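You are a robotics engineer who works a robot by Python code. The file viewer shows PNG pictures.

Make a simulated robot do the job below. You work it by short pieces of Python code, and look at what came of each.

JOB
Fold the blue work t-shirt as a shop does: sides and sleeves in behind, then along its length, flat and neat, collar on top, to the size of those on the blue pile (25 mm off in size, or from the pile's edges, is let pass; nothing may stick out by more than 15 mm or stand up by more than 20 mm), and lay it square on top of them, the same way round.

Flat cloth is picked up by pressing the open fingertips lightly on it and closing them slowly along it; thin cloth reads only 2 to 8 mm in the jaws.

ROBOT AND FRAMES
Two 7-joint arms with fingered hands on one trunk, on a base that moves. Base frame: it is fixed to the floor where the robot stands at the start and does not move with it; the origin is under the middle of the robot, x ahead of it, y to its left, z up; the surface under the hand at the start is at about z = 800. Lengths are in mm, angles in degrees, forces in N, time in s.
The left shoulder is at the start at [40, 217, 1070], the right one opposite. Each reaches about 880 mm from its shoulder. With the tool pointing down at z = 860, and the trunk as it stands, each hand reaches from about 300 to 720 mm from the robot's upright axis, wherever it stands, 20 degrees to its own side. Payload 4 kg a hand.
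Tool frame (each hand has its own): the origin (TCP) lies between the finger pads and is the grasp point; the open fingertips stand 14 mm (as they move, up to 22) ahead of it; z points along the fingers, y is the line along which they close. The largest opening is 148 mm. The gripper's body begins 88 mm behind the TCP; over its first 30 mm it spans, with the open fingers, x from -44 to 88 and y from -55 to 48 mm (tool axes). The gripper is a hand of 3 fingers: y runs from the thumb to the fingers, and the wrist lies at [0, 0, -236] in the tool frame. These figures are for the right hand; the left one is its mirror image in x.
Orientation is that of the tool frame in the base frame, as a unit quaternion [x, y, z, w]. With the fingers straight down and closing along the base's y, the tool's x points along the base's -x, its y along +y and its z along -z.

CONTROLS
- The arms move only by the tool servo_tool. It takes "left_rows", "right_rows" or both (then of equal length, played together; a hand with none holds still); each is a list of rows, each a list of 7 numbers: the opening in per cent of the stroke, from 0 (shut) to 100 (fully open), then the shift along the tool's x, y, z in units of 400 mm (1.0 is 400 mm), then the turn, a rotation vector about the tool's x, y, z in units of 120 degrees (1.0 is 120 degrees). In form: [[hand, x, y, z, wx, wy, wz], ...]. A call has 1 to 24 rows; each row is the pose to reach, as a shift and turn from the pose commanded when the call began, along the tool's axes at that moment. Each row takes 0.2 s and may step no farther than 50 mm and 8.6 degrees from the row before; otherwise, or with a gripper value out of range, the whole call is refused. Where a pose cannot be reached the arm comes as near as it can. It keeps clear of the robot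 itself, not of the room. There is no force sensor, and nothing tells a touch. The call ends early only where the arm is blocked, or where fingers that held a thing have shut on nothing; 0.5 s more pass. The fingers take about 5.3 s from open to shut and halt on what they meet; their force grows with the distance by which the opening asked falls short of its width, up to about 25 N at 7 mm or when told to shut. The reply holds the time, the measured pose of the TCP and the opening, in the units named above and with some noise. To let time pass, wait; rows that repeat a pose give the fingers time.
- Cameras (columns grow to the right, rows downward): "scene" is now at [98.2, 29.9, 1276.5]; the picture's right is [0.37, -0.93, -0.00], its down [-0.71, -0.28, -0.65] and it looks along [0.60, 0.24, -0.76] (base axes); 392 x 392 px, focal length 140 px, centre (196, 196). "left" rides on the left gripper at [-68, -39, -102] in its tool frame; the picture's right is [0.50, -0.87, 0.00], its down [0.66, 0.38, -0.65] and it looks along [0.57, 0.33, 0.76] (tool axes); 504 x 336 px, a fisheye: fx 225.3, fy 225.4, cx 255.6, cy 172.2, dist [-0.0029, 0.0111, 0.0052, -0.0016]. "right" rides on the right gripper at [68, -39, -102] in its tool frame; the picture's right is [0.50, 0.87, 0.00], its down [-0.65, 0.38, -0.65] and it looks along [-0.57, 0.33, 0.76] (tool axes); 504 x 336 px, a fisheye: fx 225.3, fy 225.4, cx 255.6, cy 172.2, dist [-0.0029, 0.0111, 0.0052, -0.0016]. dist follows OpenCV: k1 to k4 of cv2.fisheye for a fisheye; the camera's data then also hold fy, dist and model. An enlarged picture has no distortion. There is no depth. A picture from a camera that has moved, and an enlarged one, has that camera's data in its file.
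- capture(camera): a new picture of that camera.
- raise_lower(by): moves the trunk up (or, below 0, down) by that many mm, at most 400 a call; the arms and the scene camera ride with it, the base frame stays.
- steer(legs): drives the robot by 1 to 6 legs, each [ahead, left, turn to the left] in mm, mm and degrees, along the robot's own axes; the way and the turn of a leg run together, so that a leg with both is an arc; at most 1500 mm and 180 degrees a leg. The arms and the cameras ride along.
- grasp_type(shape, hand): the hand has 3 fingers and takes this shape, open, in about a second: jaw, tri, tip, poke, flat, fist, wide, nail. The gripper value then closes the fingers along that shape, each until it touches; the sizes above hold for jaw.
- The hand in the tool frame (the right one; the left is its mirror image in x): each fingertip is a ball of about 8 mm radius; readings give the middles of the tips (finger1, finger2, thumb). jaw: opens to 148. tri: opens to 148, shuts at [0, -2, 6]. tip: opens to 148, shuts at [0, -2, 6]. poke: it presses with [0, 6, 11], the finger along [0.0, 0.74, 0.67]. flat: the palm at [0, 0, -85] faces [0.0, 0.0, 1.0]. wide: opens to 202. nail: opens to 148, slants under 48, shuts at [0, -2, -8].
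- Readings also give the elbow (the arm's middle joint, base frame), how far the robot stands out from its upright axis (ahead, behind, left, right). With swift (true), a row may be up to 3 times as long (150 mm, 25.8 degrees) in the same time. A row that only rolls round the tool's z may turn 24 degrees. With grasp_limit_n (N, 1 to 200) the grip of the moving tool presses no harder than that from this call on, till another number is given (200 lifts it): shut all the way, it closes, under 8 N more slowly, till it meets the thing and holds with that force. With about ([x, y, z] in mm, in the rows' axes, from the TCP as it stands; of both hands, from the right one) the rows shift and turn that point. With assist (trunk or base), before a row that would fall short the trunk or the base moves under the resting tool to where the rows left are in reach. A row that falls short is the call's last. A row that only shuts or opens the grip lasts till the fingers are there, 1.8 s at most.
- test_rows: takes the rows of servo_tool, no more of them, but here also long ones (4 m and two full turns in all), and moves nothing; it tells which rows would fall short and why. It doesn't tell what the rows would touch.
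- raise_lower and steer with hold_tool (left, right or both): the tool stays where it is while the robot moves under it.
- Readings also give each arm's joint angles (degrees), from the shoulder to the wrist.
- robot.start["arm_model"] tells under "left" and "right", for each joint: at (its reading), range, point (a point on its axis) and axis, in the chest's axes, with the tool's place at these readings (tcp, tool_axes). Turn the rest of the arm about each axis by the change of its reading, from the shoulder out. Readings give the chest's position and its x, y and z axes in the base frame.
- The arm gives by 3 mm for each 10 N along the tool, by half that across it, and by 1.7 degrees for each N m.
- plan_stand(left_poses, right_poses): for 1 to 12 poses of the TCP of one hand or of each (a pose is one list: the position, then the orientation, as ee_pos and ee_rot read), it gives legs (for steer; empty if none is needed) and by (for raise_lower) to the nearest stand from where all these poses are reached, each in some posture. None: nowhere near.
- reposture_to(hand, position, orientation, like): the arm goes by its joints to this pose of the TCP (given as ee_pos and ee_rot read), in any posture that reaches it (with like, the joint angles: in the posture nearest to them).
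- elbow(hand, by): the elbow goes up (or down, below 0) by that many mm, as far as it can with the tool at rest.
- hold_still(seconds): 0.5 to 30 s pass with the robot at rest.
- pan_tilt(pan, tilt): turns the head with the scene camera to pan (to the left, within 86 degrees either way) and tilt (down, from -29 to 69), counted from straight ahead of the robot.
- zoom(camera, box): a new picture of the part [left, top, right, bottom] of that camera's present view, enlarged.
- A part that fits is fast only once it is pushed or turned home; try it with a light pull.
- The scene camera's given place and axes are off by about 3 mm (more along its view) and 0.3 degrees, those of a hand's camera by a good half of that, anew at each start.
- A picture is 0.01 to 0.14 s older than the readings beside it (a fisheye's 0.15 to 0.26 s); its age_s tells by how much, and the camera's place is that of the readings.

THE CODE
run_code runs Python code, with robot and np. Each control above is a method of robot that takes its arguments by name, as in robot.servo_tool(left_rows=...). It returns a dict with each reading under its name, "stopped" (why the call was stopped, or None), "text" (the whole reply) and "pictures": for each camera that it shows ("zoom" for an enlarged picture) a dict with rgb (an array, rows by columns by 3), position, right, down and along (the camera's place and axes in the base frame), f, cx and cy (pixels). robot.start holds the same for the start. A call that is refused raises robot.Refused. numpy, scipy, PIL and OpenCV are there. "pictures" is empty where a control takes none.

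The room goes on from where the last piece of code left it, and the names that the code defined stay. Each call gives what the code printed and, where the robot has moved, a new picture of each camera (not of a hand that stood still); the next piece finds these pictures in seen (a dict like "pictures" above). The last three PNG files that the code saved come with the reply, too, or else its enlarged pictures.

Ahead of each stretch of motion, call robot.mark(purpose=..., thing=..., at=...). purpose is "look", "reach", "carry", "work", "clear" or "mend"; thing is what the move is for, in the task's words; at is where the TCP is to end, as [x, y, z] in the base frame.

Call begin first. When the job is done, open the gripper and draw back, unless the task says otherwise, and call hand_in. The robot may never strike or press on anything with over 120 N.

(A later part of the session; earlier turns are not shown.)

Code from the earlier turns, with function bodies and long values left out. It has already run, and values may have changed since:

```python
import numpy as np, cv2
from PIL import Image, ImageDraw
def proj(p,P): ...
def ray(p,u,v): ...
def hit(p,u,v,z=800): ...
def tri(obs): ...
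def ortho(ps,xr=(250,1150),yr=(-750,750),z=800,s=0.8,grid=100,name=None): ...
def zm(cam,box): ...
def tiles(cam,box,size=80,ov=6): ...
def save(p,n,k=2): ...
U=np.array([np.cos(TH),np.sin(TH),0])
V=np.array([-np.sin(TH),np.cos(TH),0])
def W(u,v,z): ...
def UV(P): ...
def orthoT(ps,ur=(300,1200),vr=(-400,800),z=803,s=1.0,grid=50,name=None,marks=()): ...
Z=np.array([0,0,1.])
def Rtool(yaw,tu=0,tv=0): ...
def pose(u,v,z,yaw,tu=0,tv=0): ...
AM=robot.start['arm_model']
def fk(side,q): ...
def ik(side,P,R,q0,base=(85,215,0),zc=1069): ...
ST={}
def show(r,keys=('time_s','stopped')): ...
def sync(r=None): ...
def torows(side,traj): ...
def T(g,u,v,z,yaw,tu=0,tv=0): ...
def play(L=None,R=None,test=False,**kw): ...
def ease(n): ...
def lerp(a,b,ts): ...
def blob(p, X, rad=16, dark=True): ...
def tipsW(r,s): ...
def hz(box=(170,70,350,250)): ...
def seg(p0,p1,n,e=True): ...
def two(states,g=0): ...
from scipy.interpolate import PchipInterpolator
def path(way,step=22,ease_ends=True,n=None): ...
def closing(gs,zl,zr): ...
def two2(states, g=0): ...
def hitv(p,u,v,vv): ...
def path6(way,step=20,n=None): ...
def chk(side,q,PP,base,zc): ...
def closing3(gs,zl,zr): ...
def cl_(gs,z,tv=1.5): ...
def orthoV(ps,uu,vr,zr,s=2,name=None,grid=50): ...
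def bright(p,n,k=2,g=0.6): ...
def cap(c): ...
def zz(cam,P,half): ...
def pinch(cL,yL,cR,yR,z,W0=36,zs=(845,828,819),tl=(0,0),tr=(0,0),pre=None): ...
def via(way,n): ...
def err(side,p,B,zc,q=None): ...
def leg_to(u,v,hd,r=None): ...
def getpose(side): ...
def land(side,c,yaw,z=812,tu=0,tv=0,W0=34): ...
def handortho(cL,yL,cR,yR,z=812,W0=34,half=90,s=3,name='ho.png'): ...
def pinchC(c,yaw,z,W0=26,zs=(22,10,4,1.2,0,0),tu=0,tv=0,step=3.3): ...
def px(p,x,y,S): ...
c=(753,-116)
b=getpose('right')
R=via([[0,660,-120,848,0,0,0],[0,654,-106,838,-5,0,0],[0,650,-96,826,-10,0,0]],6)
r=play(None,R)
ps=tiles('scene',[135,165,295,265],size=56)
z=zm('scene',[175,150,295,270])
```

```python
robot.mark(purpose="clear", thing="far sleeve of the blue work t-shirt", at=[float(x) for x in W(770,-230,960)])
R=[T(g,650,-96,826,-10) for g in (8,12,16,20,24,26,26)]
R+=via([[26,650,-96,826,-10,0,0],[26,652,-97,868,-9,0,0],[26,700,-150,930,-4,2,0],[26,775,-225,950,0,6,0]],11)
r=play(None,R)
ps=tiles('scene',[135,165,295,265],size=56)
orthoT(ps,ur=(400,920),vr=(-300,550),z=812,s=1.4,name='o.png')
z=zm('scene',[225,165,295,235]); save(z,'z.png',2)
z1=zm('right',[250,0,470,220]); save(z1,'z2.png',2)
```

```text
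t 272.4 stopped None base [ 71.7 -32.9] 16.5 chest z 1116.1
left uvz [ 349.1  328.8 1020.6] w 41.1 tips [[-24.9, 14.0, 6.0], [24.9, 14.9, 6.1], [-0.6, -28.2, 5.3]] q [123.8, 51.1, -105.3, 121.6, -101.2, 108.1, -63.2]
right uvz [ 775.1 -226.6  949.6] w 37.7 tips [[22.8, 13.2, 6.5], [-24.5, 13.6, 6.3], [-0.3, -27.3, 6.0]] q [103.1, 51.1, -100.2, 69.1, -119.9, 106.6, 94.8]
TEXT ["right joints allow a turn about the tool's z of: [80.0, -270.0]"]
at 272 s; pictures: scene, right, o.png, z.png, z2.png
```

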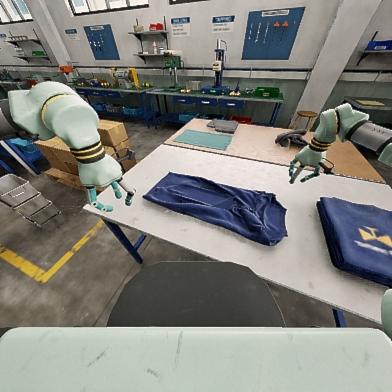

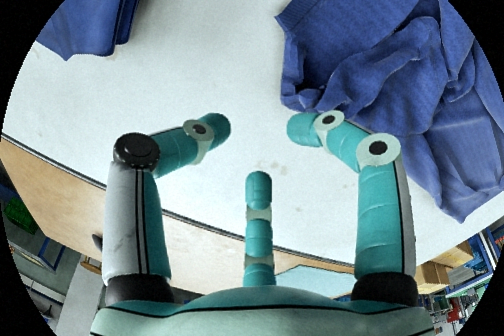

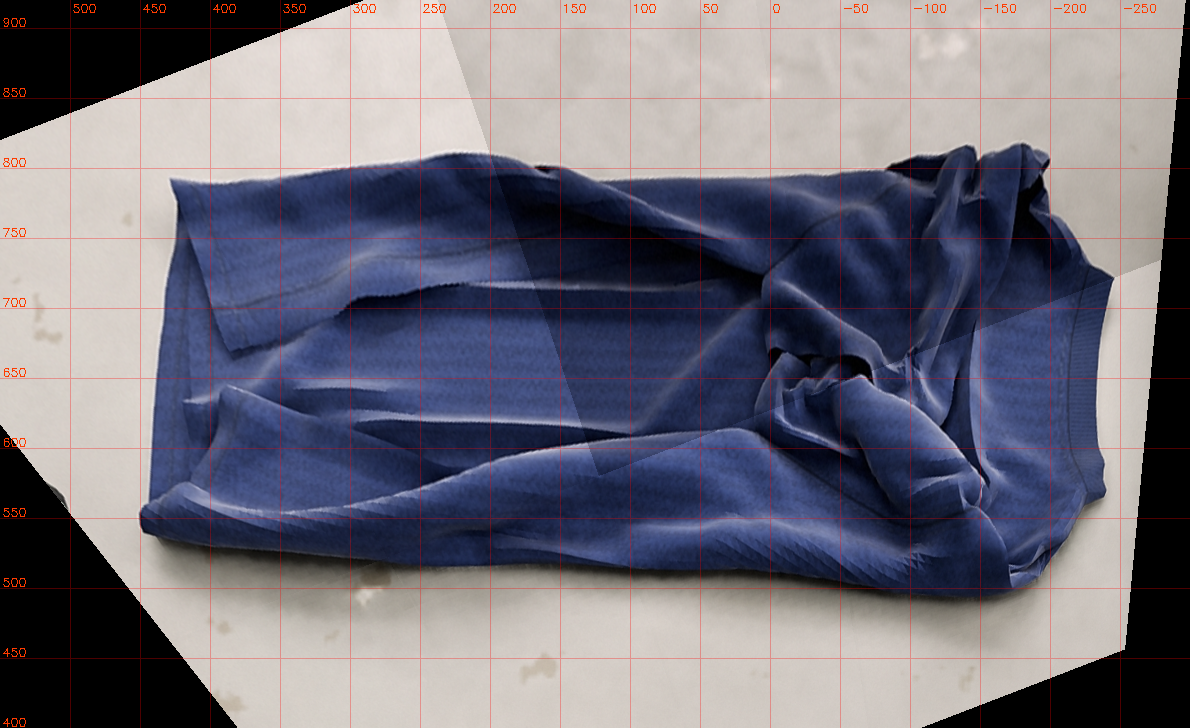

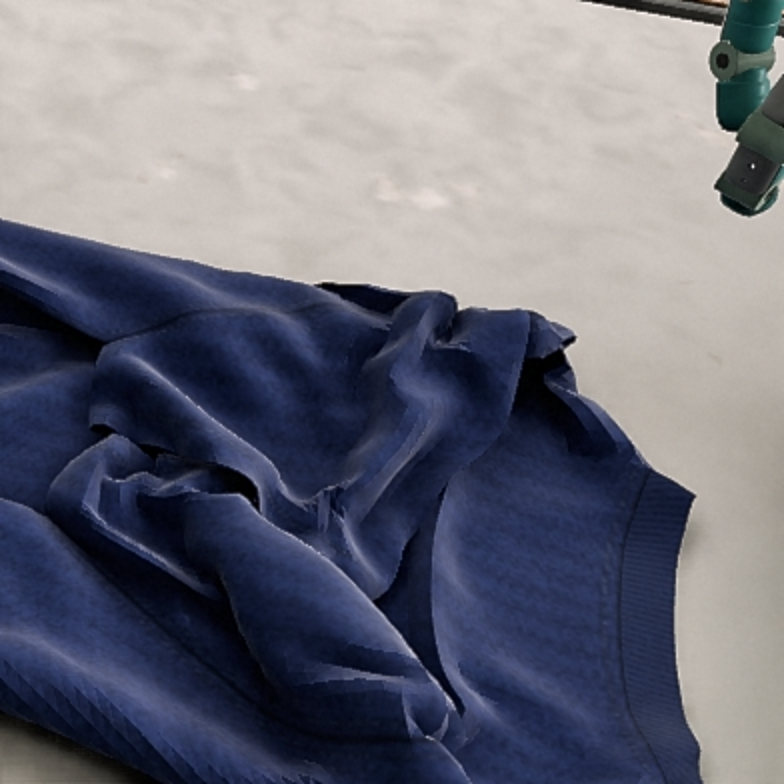

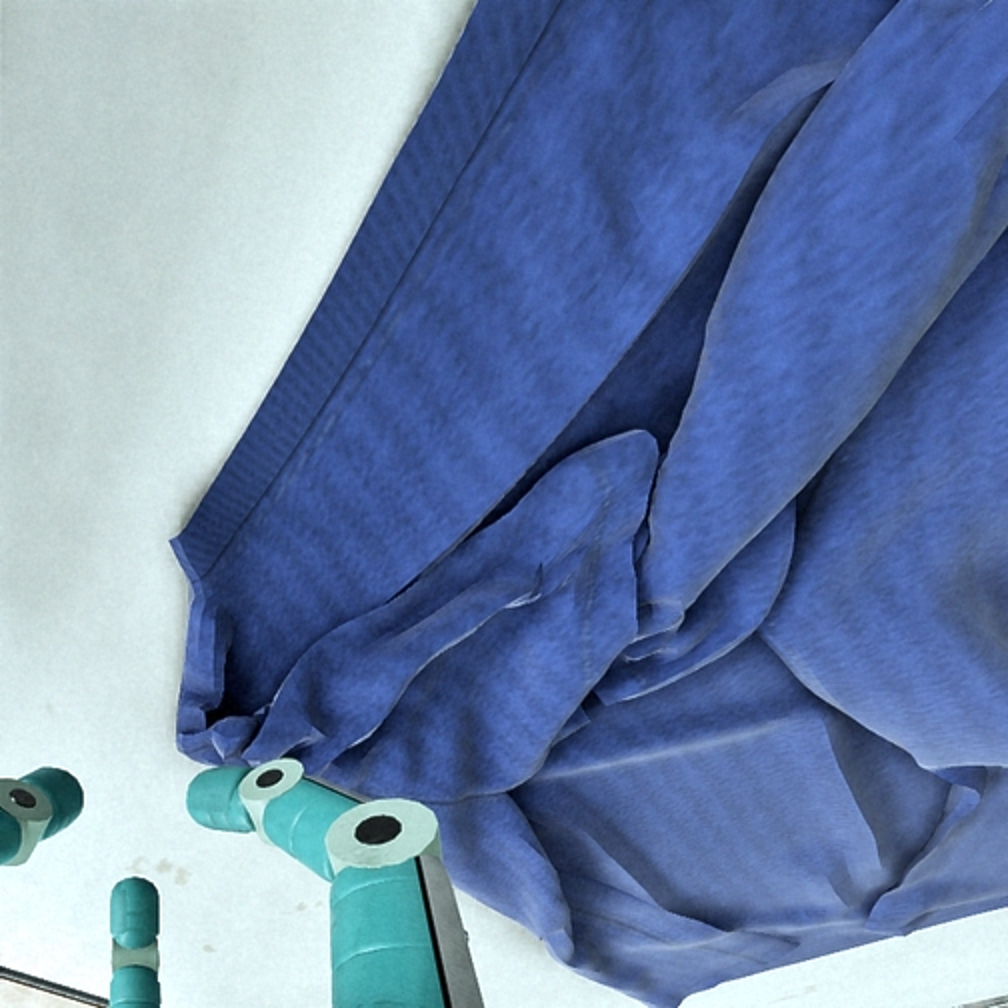

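```python
from scipy import ndimage as ndi
def prep(p,sig):
    g=np.log(p['rgb'].astype(np.float32).sum(2)+20)
    return g
def warp(ps,gs,A,B,z,off=(0,0)):
    P=(A+off[0])[...,None]*U+(B+off[1])[...,None]*V+np.asarray(z)[...,None]*Z if np.ndim(z) else (A+off[0])[...,None]*U+(B+off[1])[...,None]*V+np.array([0,0,z])
    out=np.zeros(A.shape,np.float32); best=np.full(A.shape,-1.0,np.float32); idx=np.full(A.shape,-1)
    res=np.zeros(A.shape,np.float32); wt=np.zeros(A.shape,np.float32)
    for i,(p,g) in enumerate(zip(ps,gs)):
        uv=(proj(p,P)-0.5).astype(np.float32); h,w=g.shape
        m=np.minimum(np.minimum(uv[...,0],w-1-uv[...,0]),np.minimum(uv[...,1],h-1-uv[...,1]))
        fr=((P-np.array(p['position']))@np.array(p['along']))>0
        m=np.where(fr,m,-1)
        if m.max()<2: continue
        im=cv2.remap(g,uv[...,0],uv[...,1],cv2.INTER_LINEAR,borderMode=cv2.BORDER_REPLICATE)
        hp=cv2.GaussianBlur(im,(0,0),1.0)-cv2.GaussianBlur(im,(0,0),4.0)
        sel=(m>best)&(m>2); res[sel]=hp[sel]; best[sel]=m[sel]
    return res,best>0
def stereo(psA,psB,ur,vr,zs=np.arange(798,850,1.5),win=7,off=(0,0)):
    us=np.arange(ur[1],ur[0],-1.0); vs=np.arange(vr[1],vr[0],-1.0); A,B=np.meshgrid(us,vs,indexing='ij')
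    def pre(ps):
        out=[]
        for p in ps:
            d=np.linalg.norm(np.array(p['position'])-W(np.mean(ur),np.mean(vr),810)); k=p['f']/d
            g=prep(p,0); out.append(cv2.GaussianBlur(g,(0,0),max(0.3,0.45*k)))
        return out
    gA=pre(psA); gB=pre(psB); C=[]
    for z_ in zs:
        a,ma=warp(psA,gA,A,B,z_,off); b,mb=warp(psB,gB,A,B,z_)
        a=a/np.sqrt(cv2.GaussianBlur(a*a,(0,0),3)+1e-5); b=b/np.sqrt(cv2.GaussianBlur(b*b,(0,0),3)+1e-5)
        G=lambda x: cv2.GaussianBlur(x,(0,0),win)
        C.append(np.where(ma&mb,G(a*b)/np.sqrt(G(a*a)*G(b*b)+1e-6),-1))
    C=np.array(C); k=C.argmax(0); return zs[k],C.max(0),us,vs
def showH(H,Q,us,vs,name,lo=800,hi=845,qmin=0.25,s=2):
    im=cv2.applyColorMap(np.clip((H-lo)/(hi-lo)*255,0,255).astype(np.uint8),cv2.COLORMAP_TURBO)[...,::-1].copy()
    im[Q<qmin]=90
    im=cv2.resize(im,None,fx=s,fy=s,interpolation=cv2.INTER_NEAREST)
    for i in range(15,len(us),30):
        for j in range(15,len(vs),30):
            if Q[i,j]>=qmin: cv2.putText(im,str(int(round(H[i,j]-800))),(int(j*s)-8,int(i*s)+4),0,0.42,(255,255,255),1)
    for i,u_ in enumerate(us):
        if round(u_)%50==0: cv2.putText(im,str(int(u_)),(2,int(i*s)),0,0.4,(0,0,0),1)
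    for j,v_ in enumerate(vs):
        if round(v_)%50==0: cv2.putText(im,str(int(v_)),(int(j*s),12),0,0.4,(0,0,0),1)
    Image.fromarray(im).save(name)
psS=tiles('scene',[205,178,295,255],size=48)
psR=[zm('right',b_) for b_ in ([260,0,380,120],[350,0,470,120],[260,70,380,190],[350,70,470,190])]
import time; t0=time.time()
H,Q,us,vs=stereo(psS,psR,(480,840),(-260,120))
print(time.time()-t0, np.percentile(Q,[25,50,75,90]))
showH(H,Q,us,vs,'h.png')
orthoT(psR,ur=(480,840),vr=(-260,120),z=815,s=2,grid=50,name='o.png')
```

```text
1.9285798072814941 [0.2 0.4 0.5 0.6]
at 272 s; pictures: h.png, o.png
```

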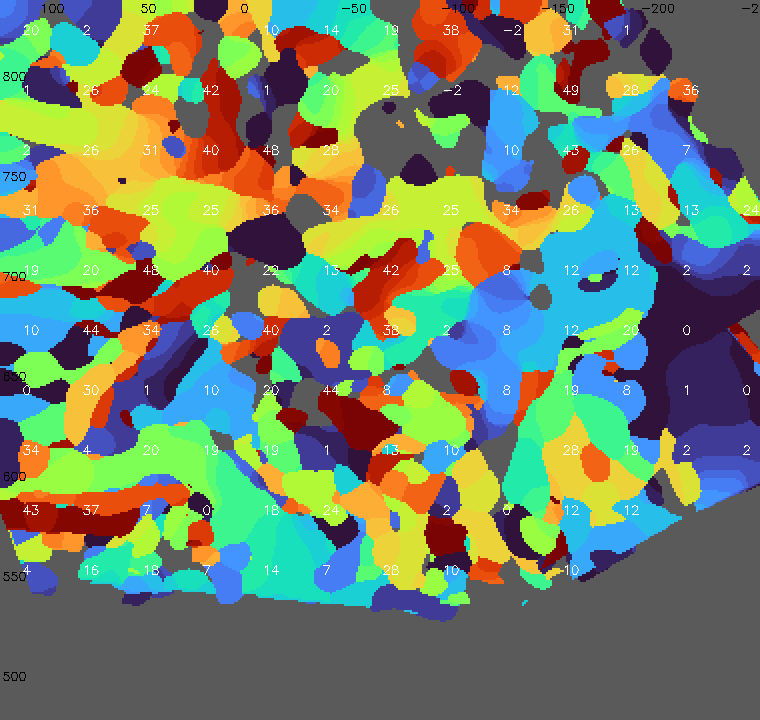

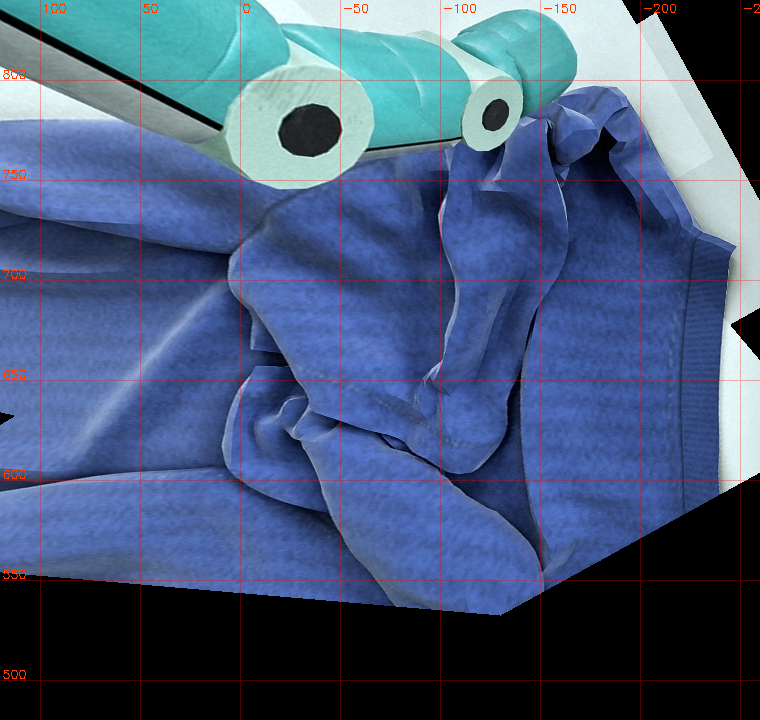

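```python
def dual(psA,psB,ur,vr,z,s=3,name='d.png',marks=()):
    ims=[]
    for ps in (psA,psB):
        orthoT(ps,ur=ur,vr=vr,z=z,s=s,grid=25,name='_t.png',marks=marks); ims.append(np.array(Image.open('_t.png')))
    import os; os.remove('_t.png')
    im=np.concatenate(ims,1).astype(np.float32)
    Image.fromarray(np.clip(255*(im/255)**0.75,0,255).astype(np.uint8)).save(name)
dual(psS,psR,(500,760),(-200,40),835,name='d.png')
dual(psS,psR,(500,760),(-200,40),822,name='d2.png')
```

```text
at 272 s; pictures: d.png, d2.png
```

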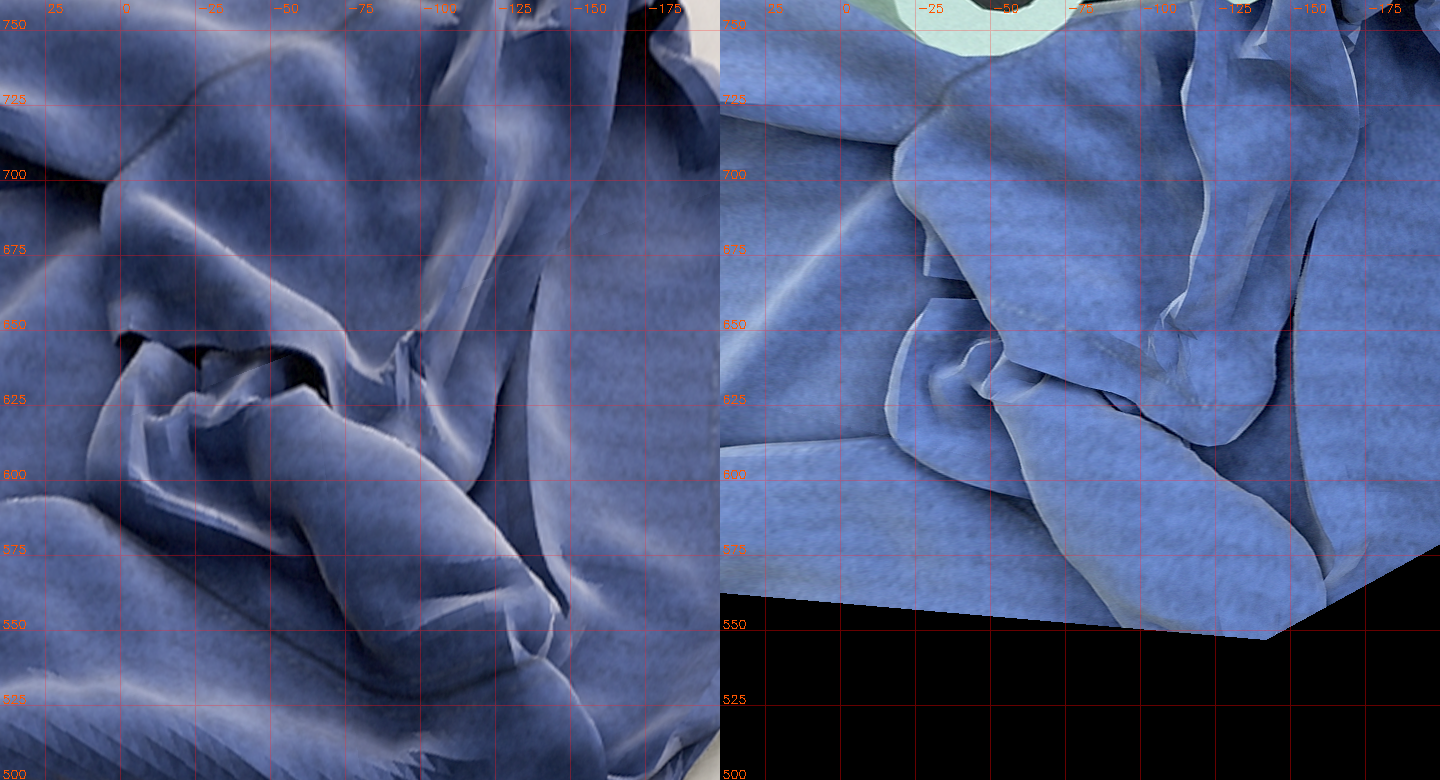

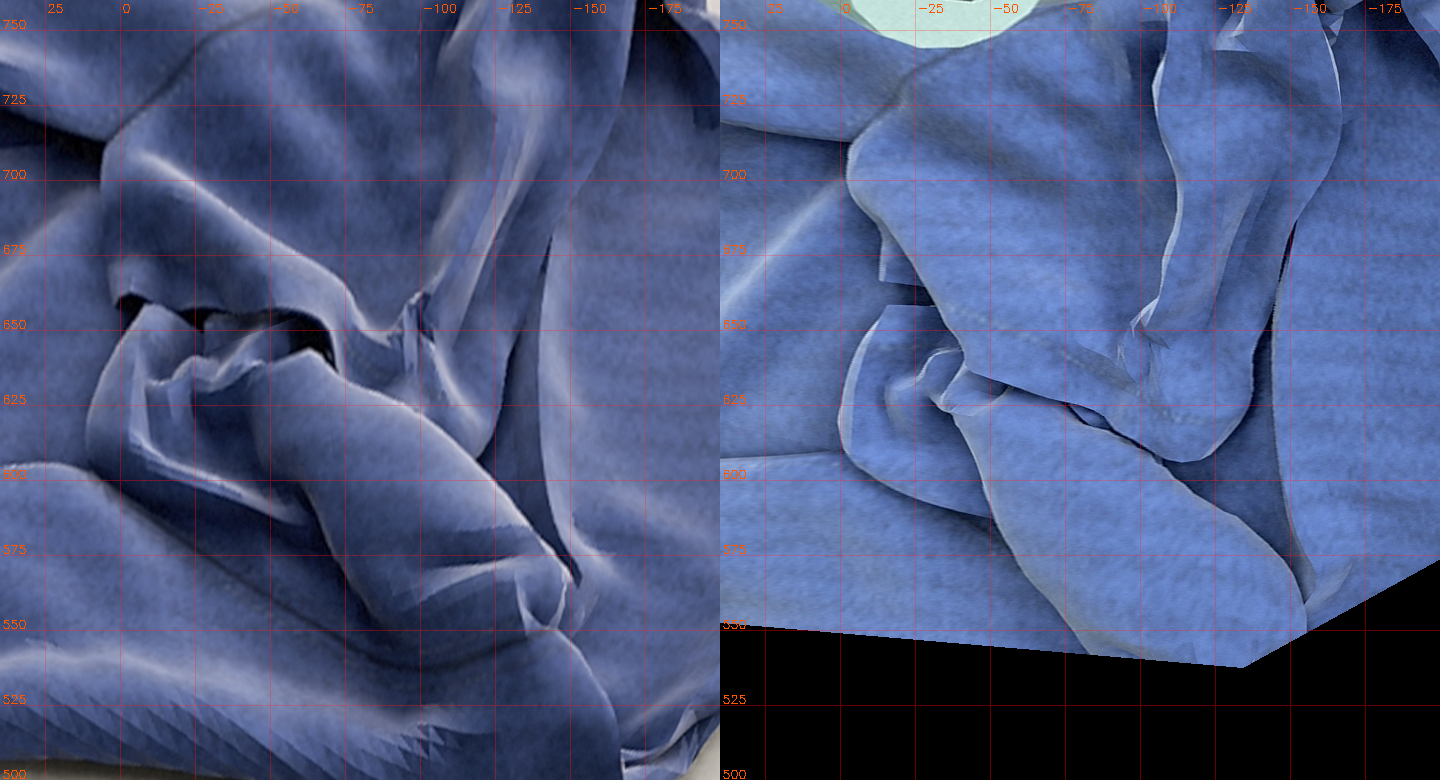

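```python
robot.mark(purpose="mend", thing="near sleeve: turn it out so that it falls flat", at=[float(x) for x in W(598,-86,821)])
c=(598,-86); b=getpose('right')
R=via([[26]+b,[26,650,-125,905,-18,1,0],[26,c[0],c[1],858,-30,0,0]],9)+pinchC(c,-30,821,W0=26,zs=(22,10,3,0,0))
print(len(R))
r=play(None,R,test=True)
if 'every row' in r['text']:
    r=play(None,R)
    R=via([[0,c[0],c[1],821,-30,0,0],[0,c[0]-6,c[1]-2,860,-28,0,0],[0,560,-95,905,-22,0,0]],7)
    r=play(None,R)
    z=zm('scene',[205,175,295,265]); save(z,'z.png',2)
    z=zm('right',[110,0,400,290]); save(z,'z2.png',2)
```

```text
24
every row is in reach
right fingertips at the last pose, as now bent (base frame): [[577.0, -112.0, 815.0], [616.0, -138.0, 815.0], [573.0, -158.0, 815.0]]
t 277.7 stopped None base [ 71.7 -32.9] 16.5 chest z 1113.9
left uvz [ 348.9  329.4 1020.4] w 41.1 tips [[-24.9, 14.0, 6.0], [24.9, 14.9, 6.1], [-0.6, -28.2, 5.3]] q [124.0, 51.0, -105.3, 121.3, -101.0, 108.4, -63.5]
right uvz [597.  -86.9 821.2] w 20.3 tips [[9.2, 4.9, 1.5], [-9.0, 5.0, 1.6], [-0.8, -12.1, 2.7]] q [84.3, 47.9, -92.3, 107.8, -127.5, 102.2, 169.7]
TEXT ["right joints allow a turn about the tool's z of: [30.0, -350.0]"]
t 279.6 stopped None base [ 71.7 -32.9] 16.5 chest z 1113.9
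left uvz [ 349.   329.5 1020.4] w 41.1 tips [[-24.9, 14.0, 6.0], [24.9, 14.9, 6.1], [-0.6, -28.2, 5.3]] q [124.0, 51.0, -105.3, 121.3, -101.0, 108.4, -63.5]
right uvz [559.5 -96.4 904.9] w 20.3 tips [[9.2, 4.9, 1.5], [-9.0, 5.0, 1.6], [-0.8, -12.1, 2.7]] q [94.5, 50.6, -90.5, 117.4, -122.6, 111.7, 163.4]
TEXT ["right joints allow a turn about the tool's z of: [40.0, -340.0]"]
at 280 s; pictures: scene, right, z.png, z2.png
```

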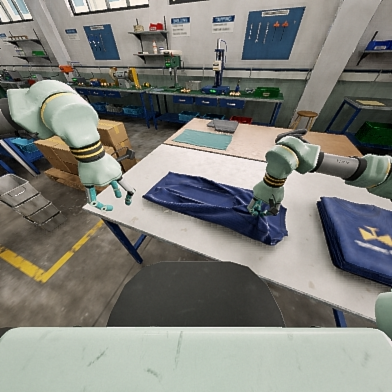

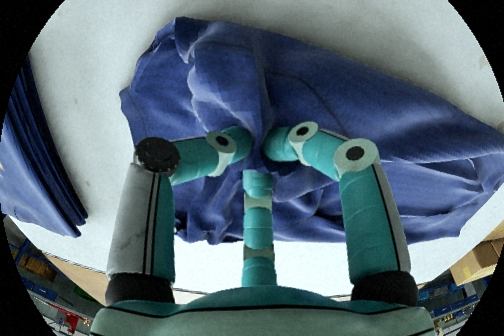

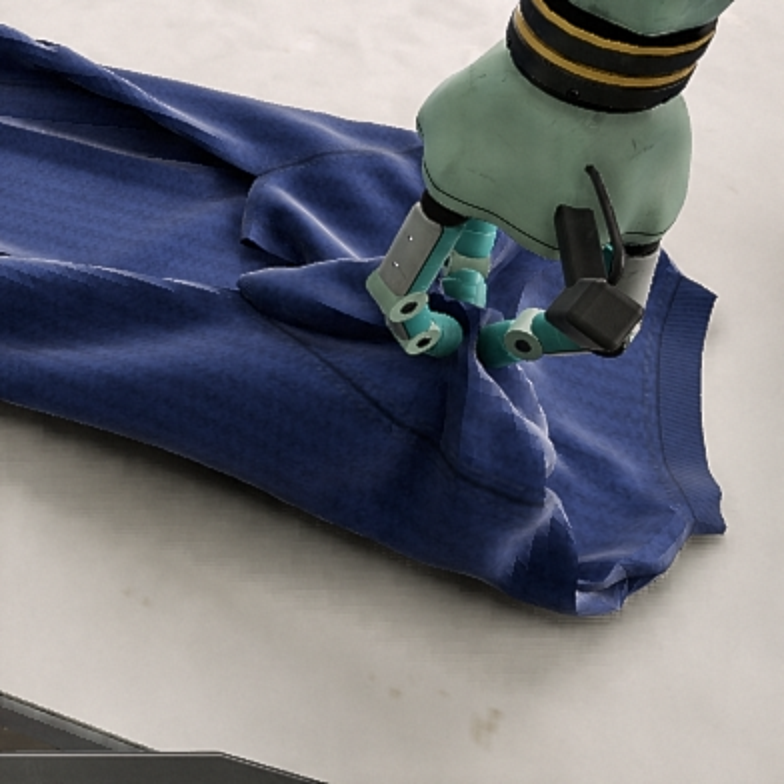

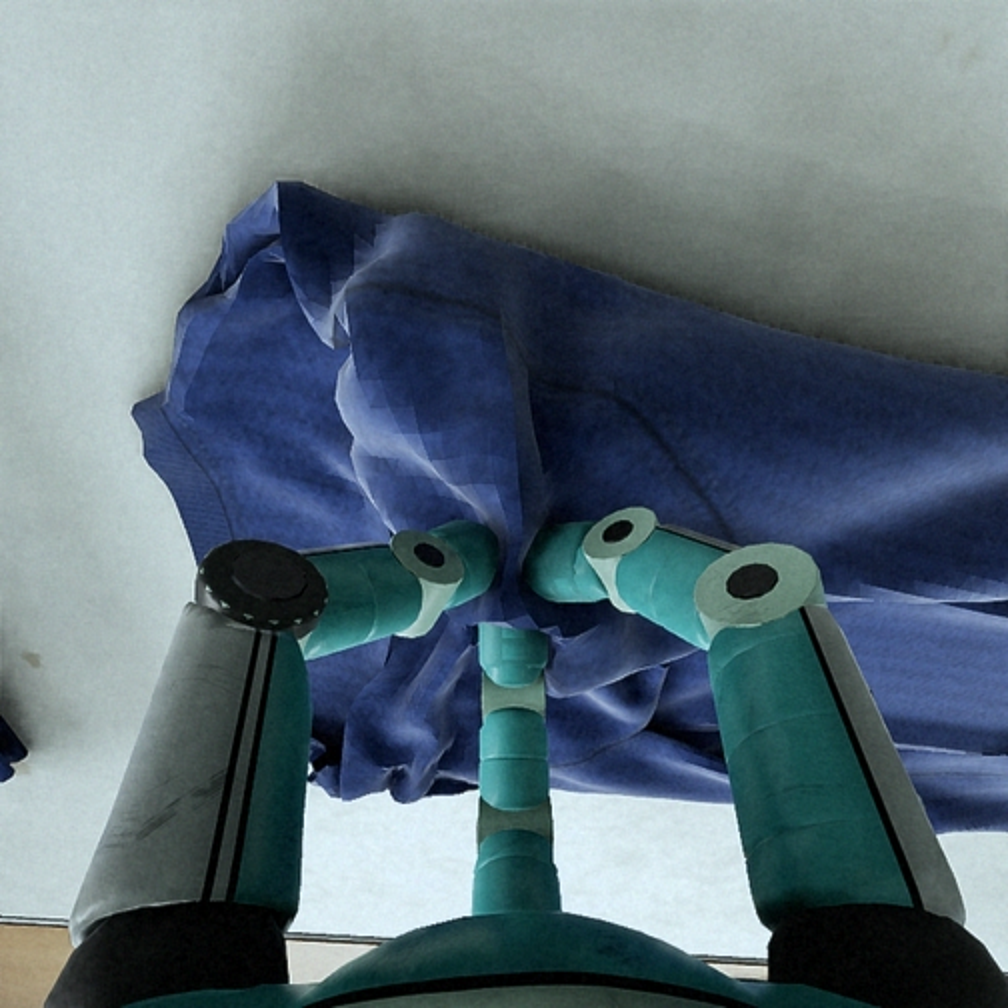

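```python
R=via([[0,560,-95,905,-22,0,0],[0,510,-103,915,-20,-8,0],[0,458,-108,868,-20,-18,0]],9)
R+=[T(g,458,-108,868,-20,-18,0) for g in (8,14,20,26,30,30)]
R+=via([[30,458,-108,868,-20,-18,0],[30,480,-115,915,-15,-12,0],[28,560,-150,950,-5,-3,0]],8)
r=play(None,R,test=True)
if 'every row' in r['text']:
    r=play(None,R)
    ps=tiles('scene',[135,165,295,265],size=56)
    orthoT(ps,ur=(370,920),vr=(-300,550),z=812,s=1.4,name='o.png')
    z=zm('scene',[205,175,295,265]); save(z,'z.png',2)
```

```text
every row is in reach
right fingertips at the last pose, as now bent (base frame): [[537.0, -190.0, 948.0], [555.0, -193.0, 947.0], [543.0, -209.0, 947.0]]
t 286.0 stopped None base [ 71.7 -32.9] 16.5 chest z 1114.8
left uvz [ 349.   329.1 1020.5] w 41.1 tips [[-24.9, 14.0, 6.0], [24.9, 14.9, 6.1], [-0.6, -28.2, 5.3]] q [123.9, 51.0, -105.3, 121.4, -101.1, 108.2, -63.4]
right uvz [ 560.3 -151.8  949.8] w 41.1 tips [[24.4, 14.9, 5.4], [-23.9, 14.2, 5.6], [0.3, -29.2, 5.9]] q [102.2, 58.6, -92.0, 116.6, -116.9, 116.8, 135.7]
TEXT ["right joints allow a turn about the tool's z of: [60.0, -310.0]"]
at 286 s; pictures: scene, right, o.png, z.png
```

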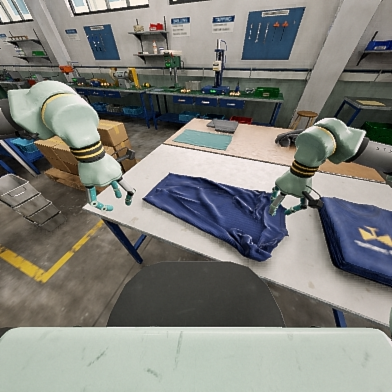

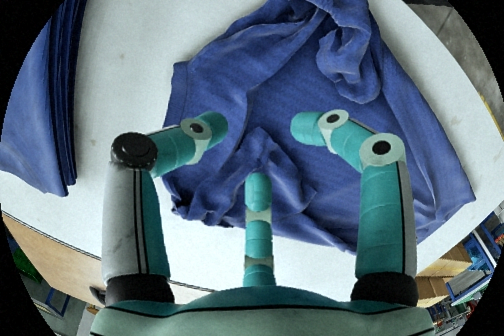

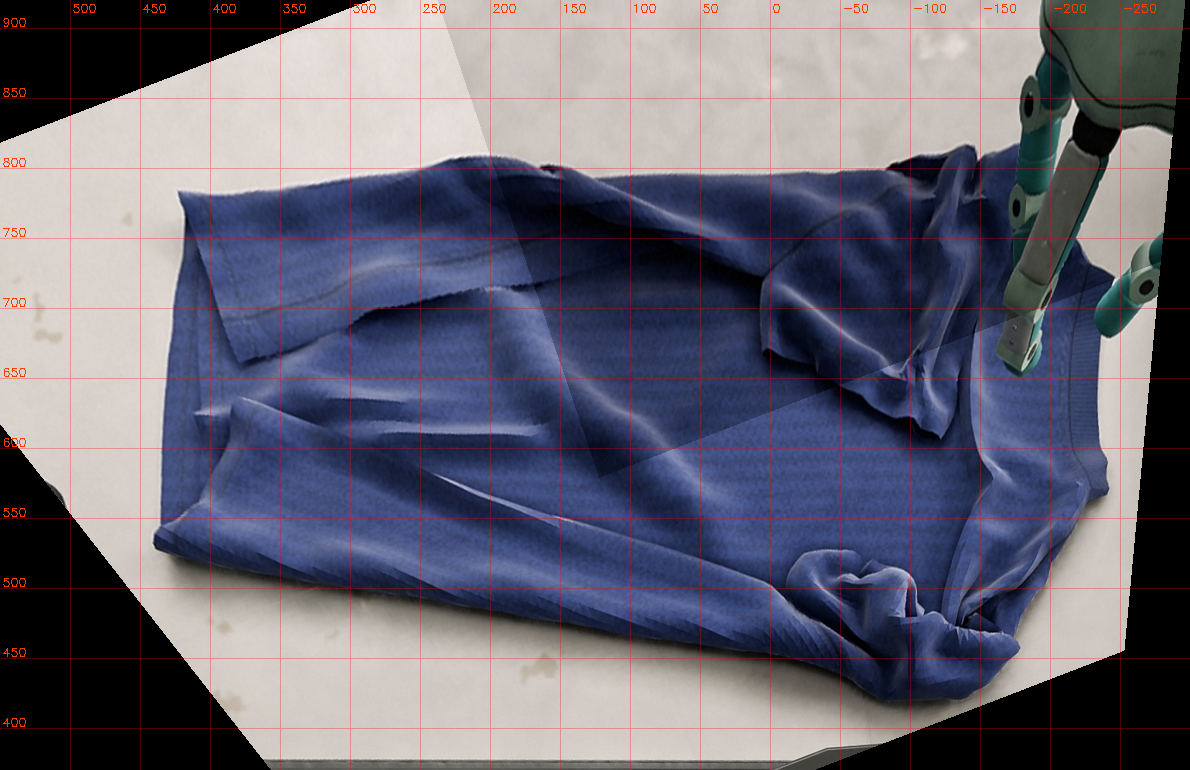

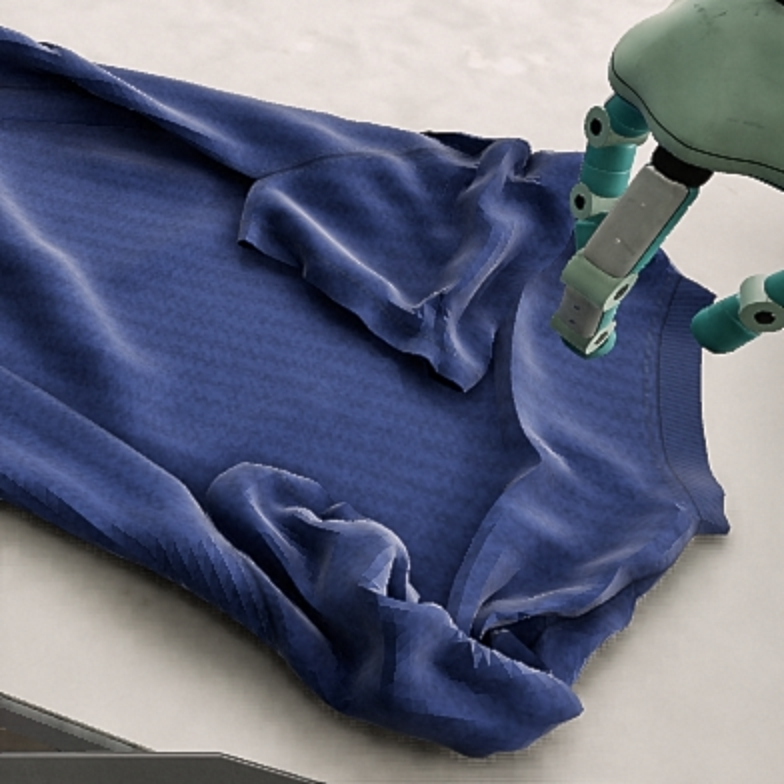

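```python
z=zm('scene',[228,215,282,269]); save(z,'z.png',2)
z1=zm('right',[270,0,400,110]); save(z1,'z2.png',2)
psS=tiles('scene',[205,178,295,265],size=48)
psR=[cap('right')]+[zm('right',b_) for b_ in ([170,0,290,120],[260,0,380,120],[330,0,450,120])]
dual(psS,psR,(400,620),(-240,20),822,name='d.png')
```

```text
at 286 s; pictures: z.png, z2.png, d.png
```

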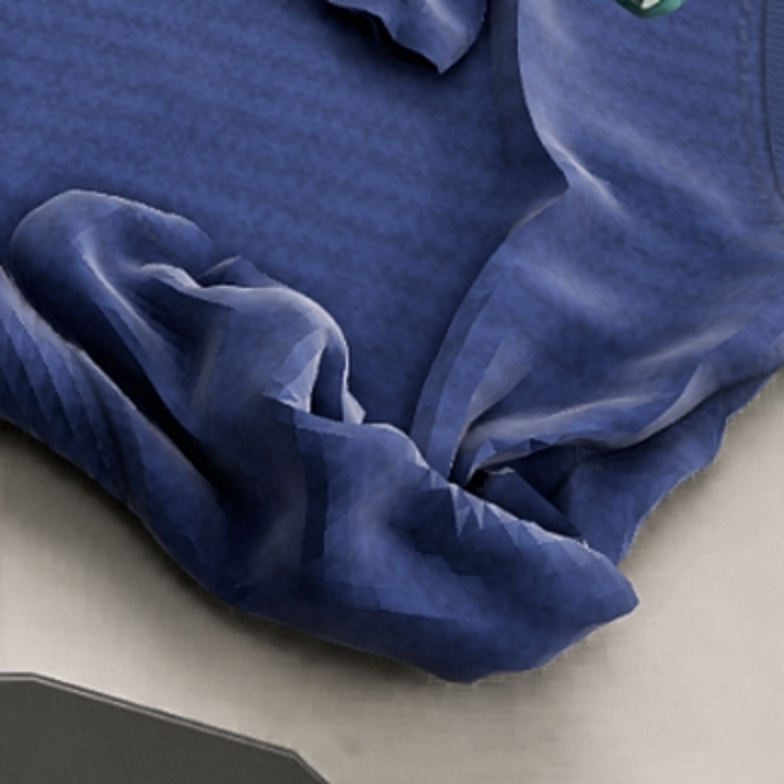

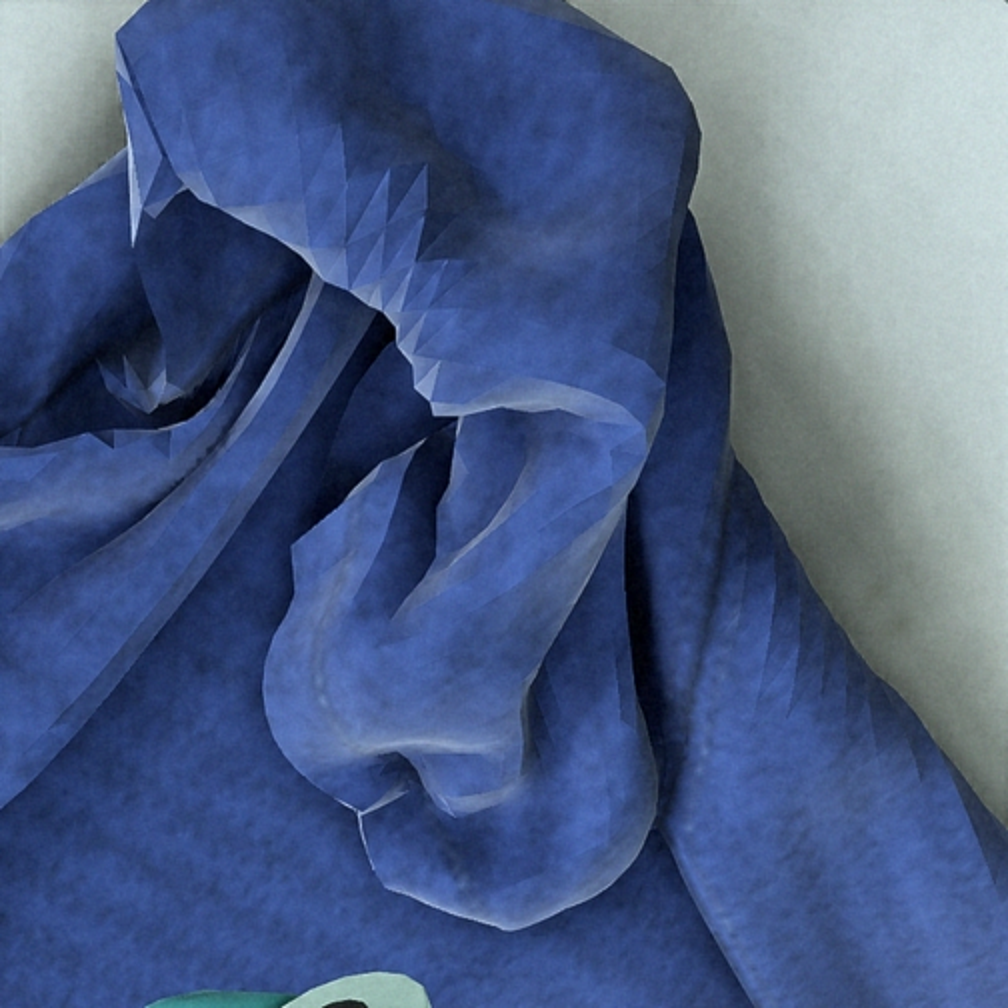

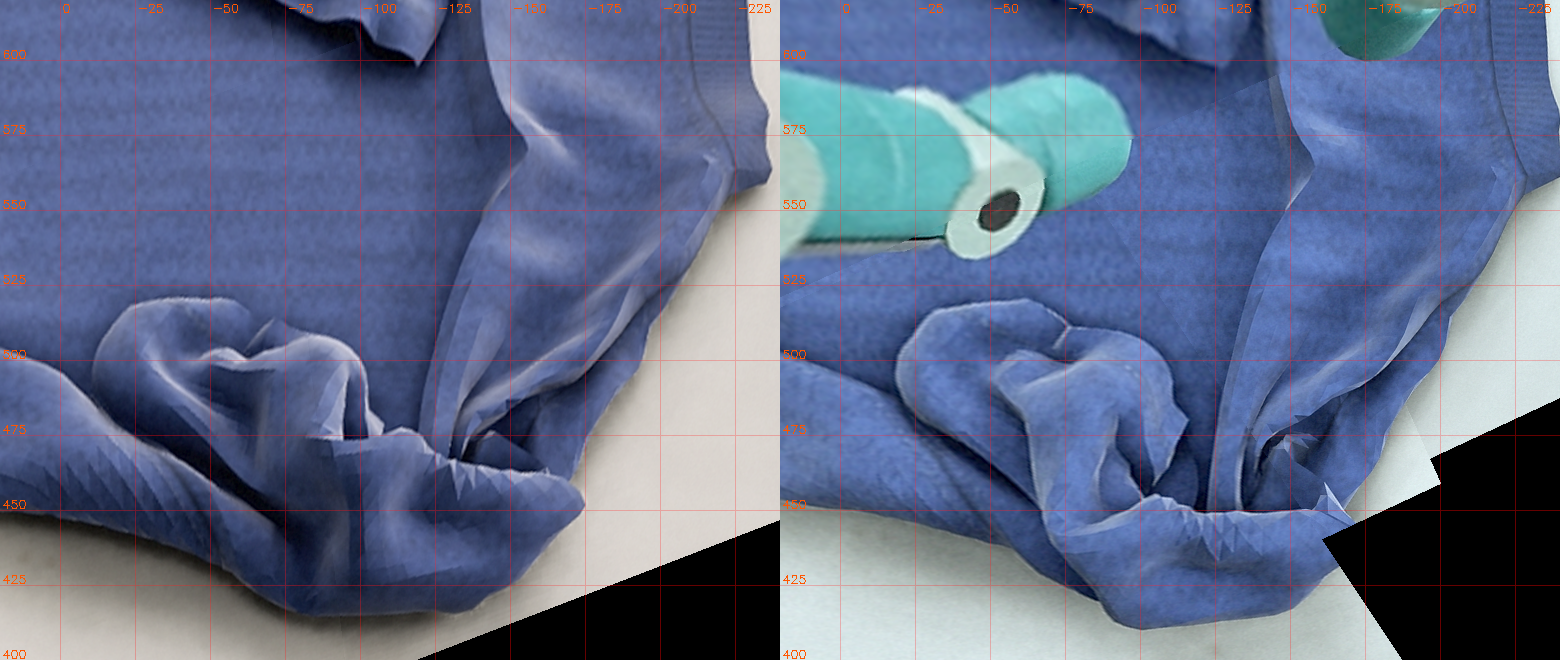

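```python
r=ST['r']; qL=np.array(r['left_joint angles']); qR=np.array(r['right_joint angles'])
qR180=np.array([90,30,-95,60,-120,100,-70.]); qL180=np.array([100,0,-100,100,-105,90,140.])
print(np.array(AM['right']['range']) if 'AM' in globals() else None)
for hd in (0,8,15):
    print('heading',hd)
    for z_,zc,tuL,tuR in ((814,1115,0,3),(1030,1330,0,20),(1300,1330,0,20),(1535,1330,25,30)):
        row=[]
        for dv in (-300,-250,-200,-150,-100,-50,0,50,100,150,200,250):
            B=(85,0,hd); ok=[]
            for side,u_,tu,q in (('left',565,tuL,qL180),('right',745,tuR,qR180)):
                best=1e9
                for tv in ((0,) if z_<900 else (0,-30,30)):
                    best=min(best,err(side,pose(u_,dv,z_,180,tu,tv),B,zc,q)[1])
                    if best<1: break
                ok.append(int(best))
            row.append('%d:%d/%d'%(dv,*ok))
        print(z_,' '.join(row))
```

```text
[[ -66.  170.]
 [ -23.  147.]
 [-147.  147.]
 [   2.  144.]
 [-164.  164.]
 [-164.  164.]
 [-172.  172.]]
heading 0
814 -300:75/0 -250:37/0 -200:1/0 -150:0/0 -100:0/0 -50:0/0 0:0/0 50:0/14 100:0/32 150:0/53 200:0/79 250:0/107
1030 -300:0/0 -250:0/0 -200:0/0 -150:0/0 -100:0/0 -50:0/0 0:0/0 50:0/0 100:0/0 150:0/0 200:0/0 250:0/12
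1300 -300:0/0 -250:0/0 -200:0/0 -150:0/0 -100:0/0 -50:0/0 0:0/0 50:0/0 100:0/0 150:0/0 200:0/0 250:0/19
1535 -300:25/0 -250:0/0 -200:0/0 -150:0/0 -100:0/0 -50:0/0 0:0/0 50:0/2 100:0/14 150:0/28 200:0/45 250:0/65
heading 8
814 -300:116/0 -250:78/0 -200:41/0 -150:5/0 -100:0/0 -50:0/0 0:0/0 50:0/0 100:0/8 150:0/27 200:0/49 250:0/75
1030 -300:31/0 -250:0/0 -200:0/0 -150:0/0 -100:0/0 -50:0/0 0:0/0 50:0/0 100:0/0 150:0/0 200:0/0 250:0/0
1300 -300:36/0 -250:1/0 -200:0/0 -150:0/0 -100:0/0 -50:0/0 0:0/0 50:0/0 100:0/0 150:0/0 200:0/0 250:0/0
1535 -300:51/0 -250:19/0 -200:0/0 -150:0/0 -100:0/0 -50:0/0 0:0/0 50:0/0 100:0/0 150:0/8 200:0/25 250:0/44
heading 15
814 -300:152/0 -250:114/0 -200:77/0 -150:41/0 -100:6/0 -50:0/0 0:0/0 50:0/0 100:0/0 150:0/6 200:0/29 250:0/53
1030 -300:69/0 -250:31/0 -200:0/0 -150:0/0 -100:0/0 -50:0/0 0:0/0 50:0/0 100:0/0 150:0/0 200:0/0 250:0/0
1300 -300:71/0 -250:35/0 -200:1/0 -150:0/0 -100:0/0 -50:0/0 0:0/0 50:0/0 100:0/0 150:0/0 200:0/0 250:0/0
1535 -300:75/0 -250:42/0 -200:11/0 -150:0/0 -100:0/0 -50:0/0 0:0/0 50:0/0 100:0/0 150:0/0 200:0/8 250:0/27
at 286 s; pictures: none, as the robot has not moved
```

```python
robot.mark(purpose="mend", thing="blue work t-shirt: take it by the hem to shake the sleeves out", at=[float(x) for x in W(570,400,814)])
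r=robot.steer(legs=[leg_to(86,450,5)]); show(r); sync()
psS=tiles('scene',[165,178,235,245],size=40)
orthoT(psS,ur=(480,830),vr=(250,500),z=808,s=3,grid=25,name='o.png')
print(np.round(getpose('left'),1),np.round(getpose('right'),1))
```

```text
t 289.3 stopped None base [ 91.2 446.3] -0.2 chest z 1114.8
left uvz [ 461.4  713.2 1020.1] w 41.1 tips [[-24.9, 14.0, 6.0], [24.9, 14.9, 6.1], [-0.6, -28.2, 5.3]] q [123.9, 51.1, -105.3, 121.3, -101.1, 108.2, -63.4]
right uvz [526.8 192.4 949.6] w 41.1 tips [[24.4, 14.9, 5.4], [-23.9, 14.2, 5.6], [0.3, -29.2, 5.9]] q [102.2, 58.4, -92.1, 116.6, -117.0, 116.9, 135.8]
[ 461.4  713.2 1020.1   -1.5    0.    -0.1] [526.8 192.4 949.6 -21.7  -2.8   0.7]
at 289 s; pictures: scene, right, left, o.png
```

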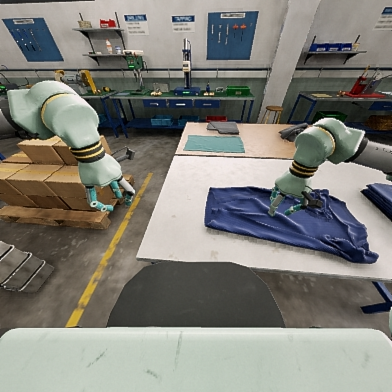

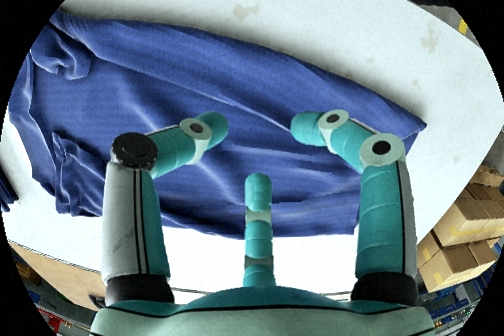

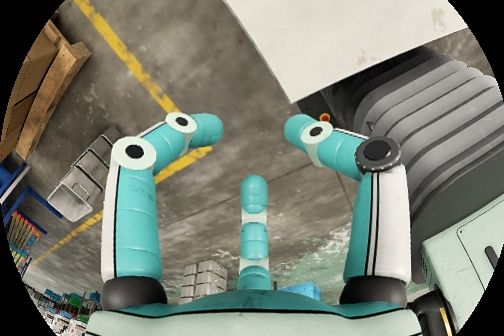

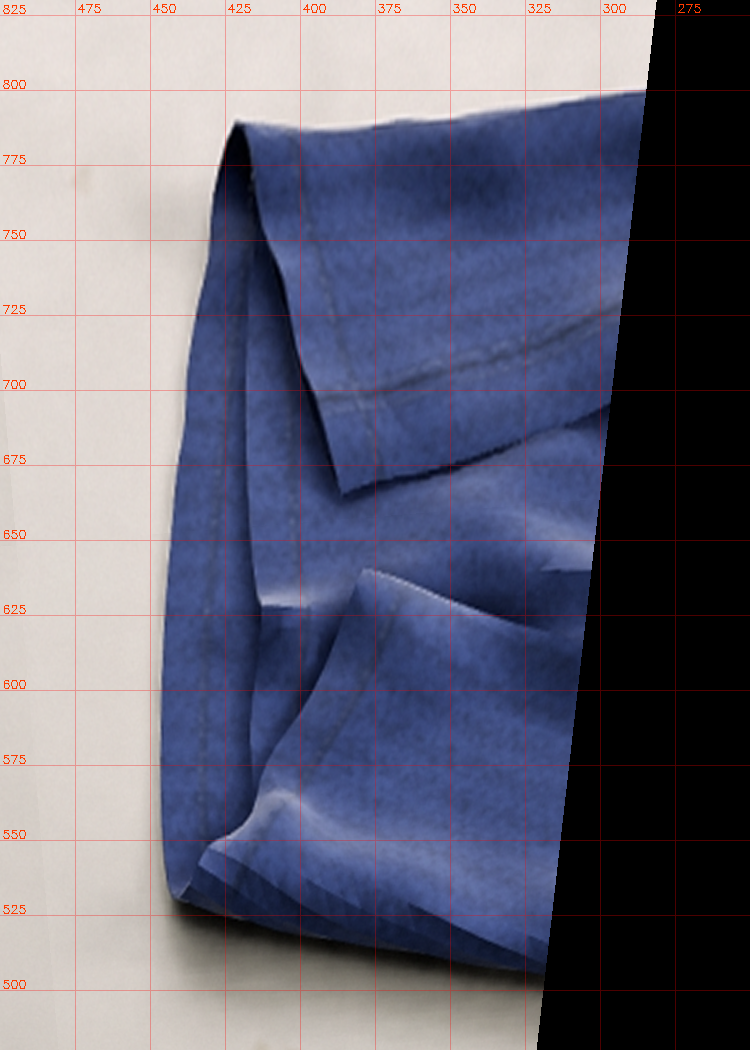

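```python
cL=(562,406); yL=160; cR=(747,406); yR=190
def lin(way,n,e=None):
    way=np.array(way,float); s=np.linspace(0,1,len(way)); f=PchipInterpolator(s,way)
    t=np.arange(1,n+1)/n if e is None else e
    return [T(*p) for p in f(t)]
a=getpose('left'); b=getpose('right')
n=28; t=np.cumsum(np.r_[0.4,0.8,np.ones(n-4),0.8,0.4]); t/=t[-1]
L=lin([[28]+a,[30,505,590,985,80,0,0],[32,cL[0],cL[1],868,yL,0,0]],n,t)
R=lin([[28]+b,[30,660,285,945,84,2,0],[32,cR[0],cR[1],868,yR,4,0]],n,t)
r=play(L[:14],R[:14],test=True)
r=play(L[3::3][:-1]+[L[-1]],R[3::3][:-1]+[R[-1]],test=True)
```

```text
every row is in reach
left fingertips at the last pose, as now bent (base frame): [[545.0, 574.0, 979.0], [531.0, 526.0, 979.0], [580.0, 539.0, 979.0]]
right fingertips at the last pose, as now bent (base frame): [[662.0, 208.0, 939.0], [672.0, 256.0, 939.0], [710.0, 224.0, 940.0]]
right hand would fall short: row 8, 9 (row 8: joint 5, 7 at its end (1 is at the shoulder); short by 12.0 mm and 97.0 degrees; another posture of the arm reaches the last pose; with assist the robot looks for a place from which the rows are in reach)
left fingertips at the last pose, as now bent (base frame): [[565.0, 356.0, 862.0], [611.0, 334.0, 862.0], [606.0, 385.0, 862.0]]
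right fingertips at the last pose, as now bent (base frame): [[804.0, 330.0, 864.0], [754.0, 327.0, 861.0], [775.0, 372.0, 862.0]]
at 289 s; pictures: scene
```

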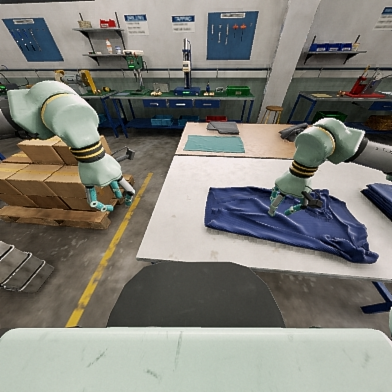

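```python
r=play(L[:14],R[:14])
r=play(L[14:],R[14:],test=True)
if 'every row' in r['text']:
    r=play(L[14:],R[14:])
    handortho(cL,yL,cR,yR,z=812,W0=32)
    Lp,Rp=pinch(cL,yL,cR,yR,(813.8,814.2),W0=32,zs=(846,829,820),tr=(4,0))
    play(Lp,Rp,test=True)
```

```text
t 292.7 stopped None base [ 91.2 446.3] -0.2 chest z 1114.9
left uvz [504.8 589.  985.9] w 42.9 tips [[-25.9, 14.8, 6.1], [26.5, 14.8, 6.5], [-0.6, -28.2, 5.3]] q [110.1, 31.0, -95.5, 113.5, -106.4, 106.7, 32.9]
right uvz [660.3 284.2 945.3] w 42.6 tips [[26.4, 14.8, 6.0], [-25.9, 15.2, 6.1], [-0.9, -30.9, 6.1]] q [105.4, 35.4, -102.6, 88.4, -111.6, 103.4, 29.4]
TEXT ["left joints allow a turn about the tool's z of: [200.0, -170.0]", "right joints allow a turn about the tool's z of: [170.0, -200.0]"]
every row is in reach
left fingertips at the last pose, as now bent (base frame): [[564.0, 355.0, 862.0], [611.0, 334.0, 862.0], [606.0, 385.0, 862.0]]
right fingertips at the last pose, as now bent (base frame): [[805.0, 330.0, 864.0], [754.0, 325.0, 861.0], [775.0, 373.0, 862.0]]
t 296.5 stopped None base [ 91.2 446.3] -0.2 chest z 1114.8
left uvz [562.3 405.2 868.2] w 45.8 tips [[-26.9, 14.4, 5.9], [26.8, 15.1, 5.9], [0.2, -31.2, 6.2]] q [90.6, 1.4, -92.5, 86.1, -123.2, 106.1, 116.5]
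right uvz [747.5 405.7 868. ] w 45.8 tips [[27.0, 15.6, 6.3], [-27.6, 16.3, 5.5], [-0.6, -32.1, 6.3]] q [96.8, 9.6, -109.6, 53.1, -103.4, 91.2, -81.1]
TEXT ["left joints allow a turn about the tool's z of: [290.0, -80.0]", "right joints allow a turn about the tool's z of: [260.0, -90.0]"]
every row is in reach
left fingertips at the last pose, as now bent (base frame): [[559.0, 346.0, 808.0], [608.0, 324.0, 808.0], [603.0, 377.0, 808.0]]
right fingertips at the last pose, as now bent (base frame): [[807.0, 319.0, 811.0], [753.0, 314.0, 807.0], [776.0, 364.0, 808.0]]
at 297 s; pictures: scene, right, left, ho.png
```

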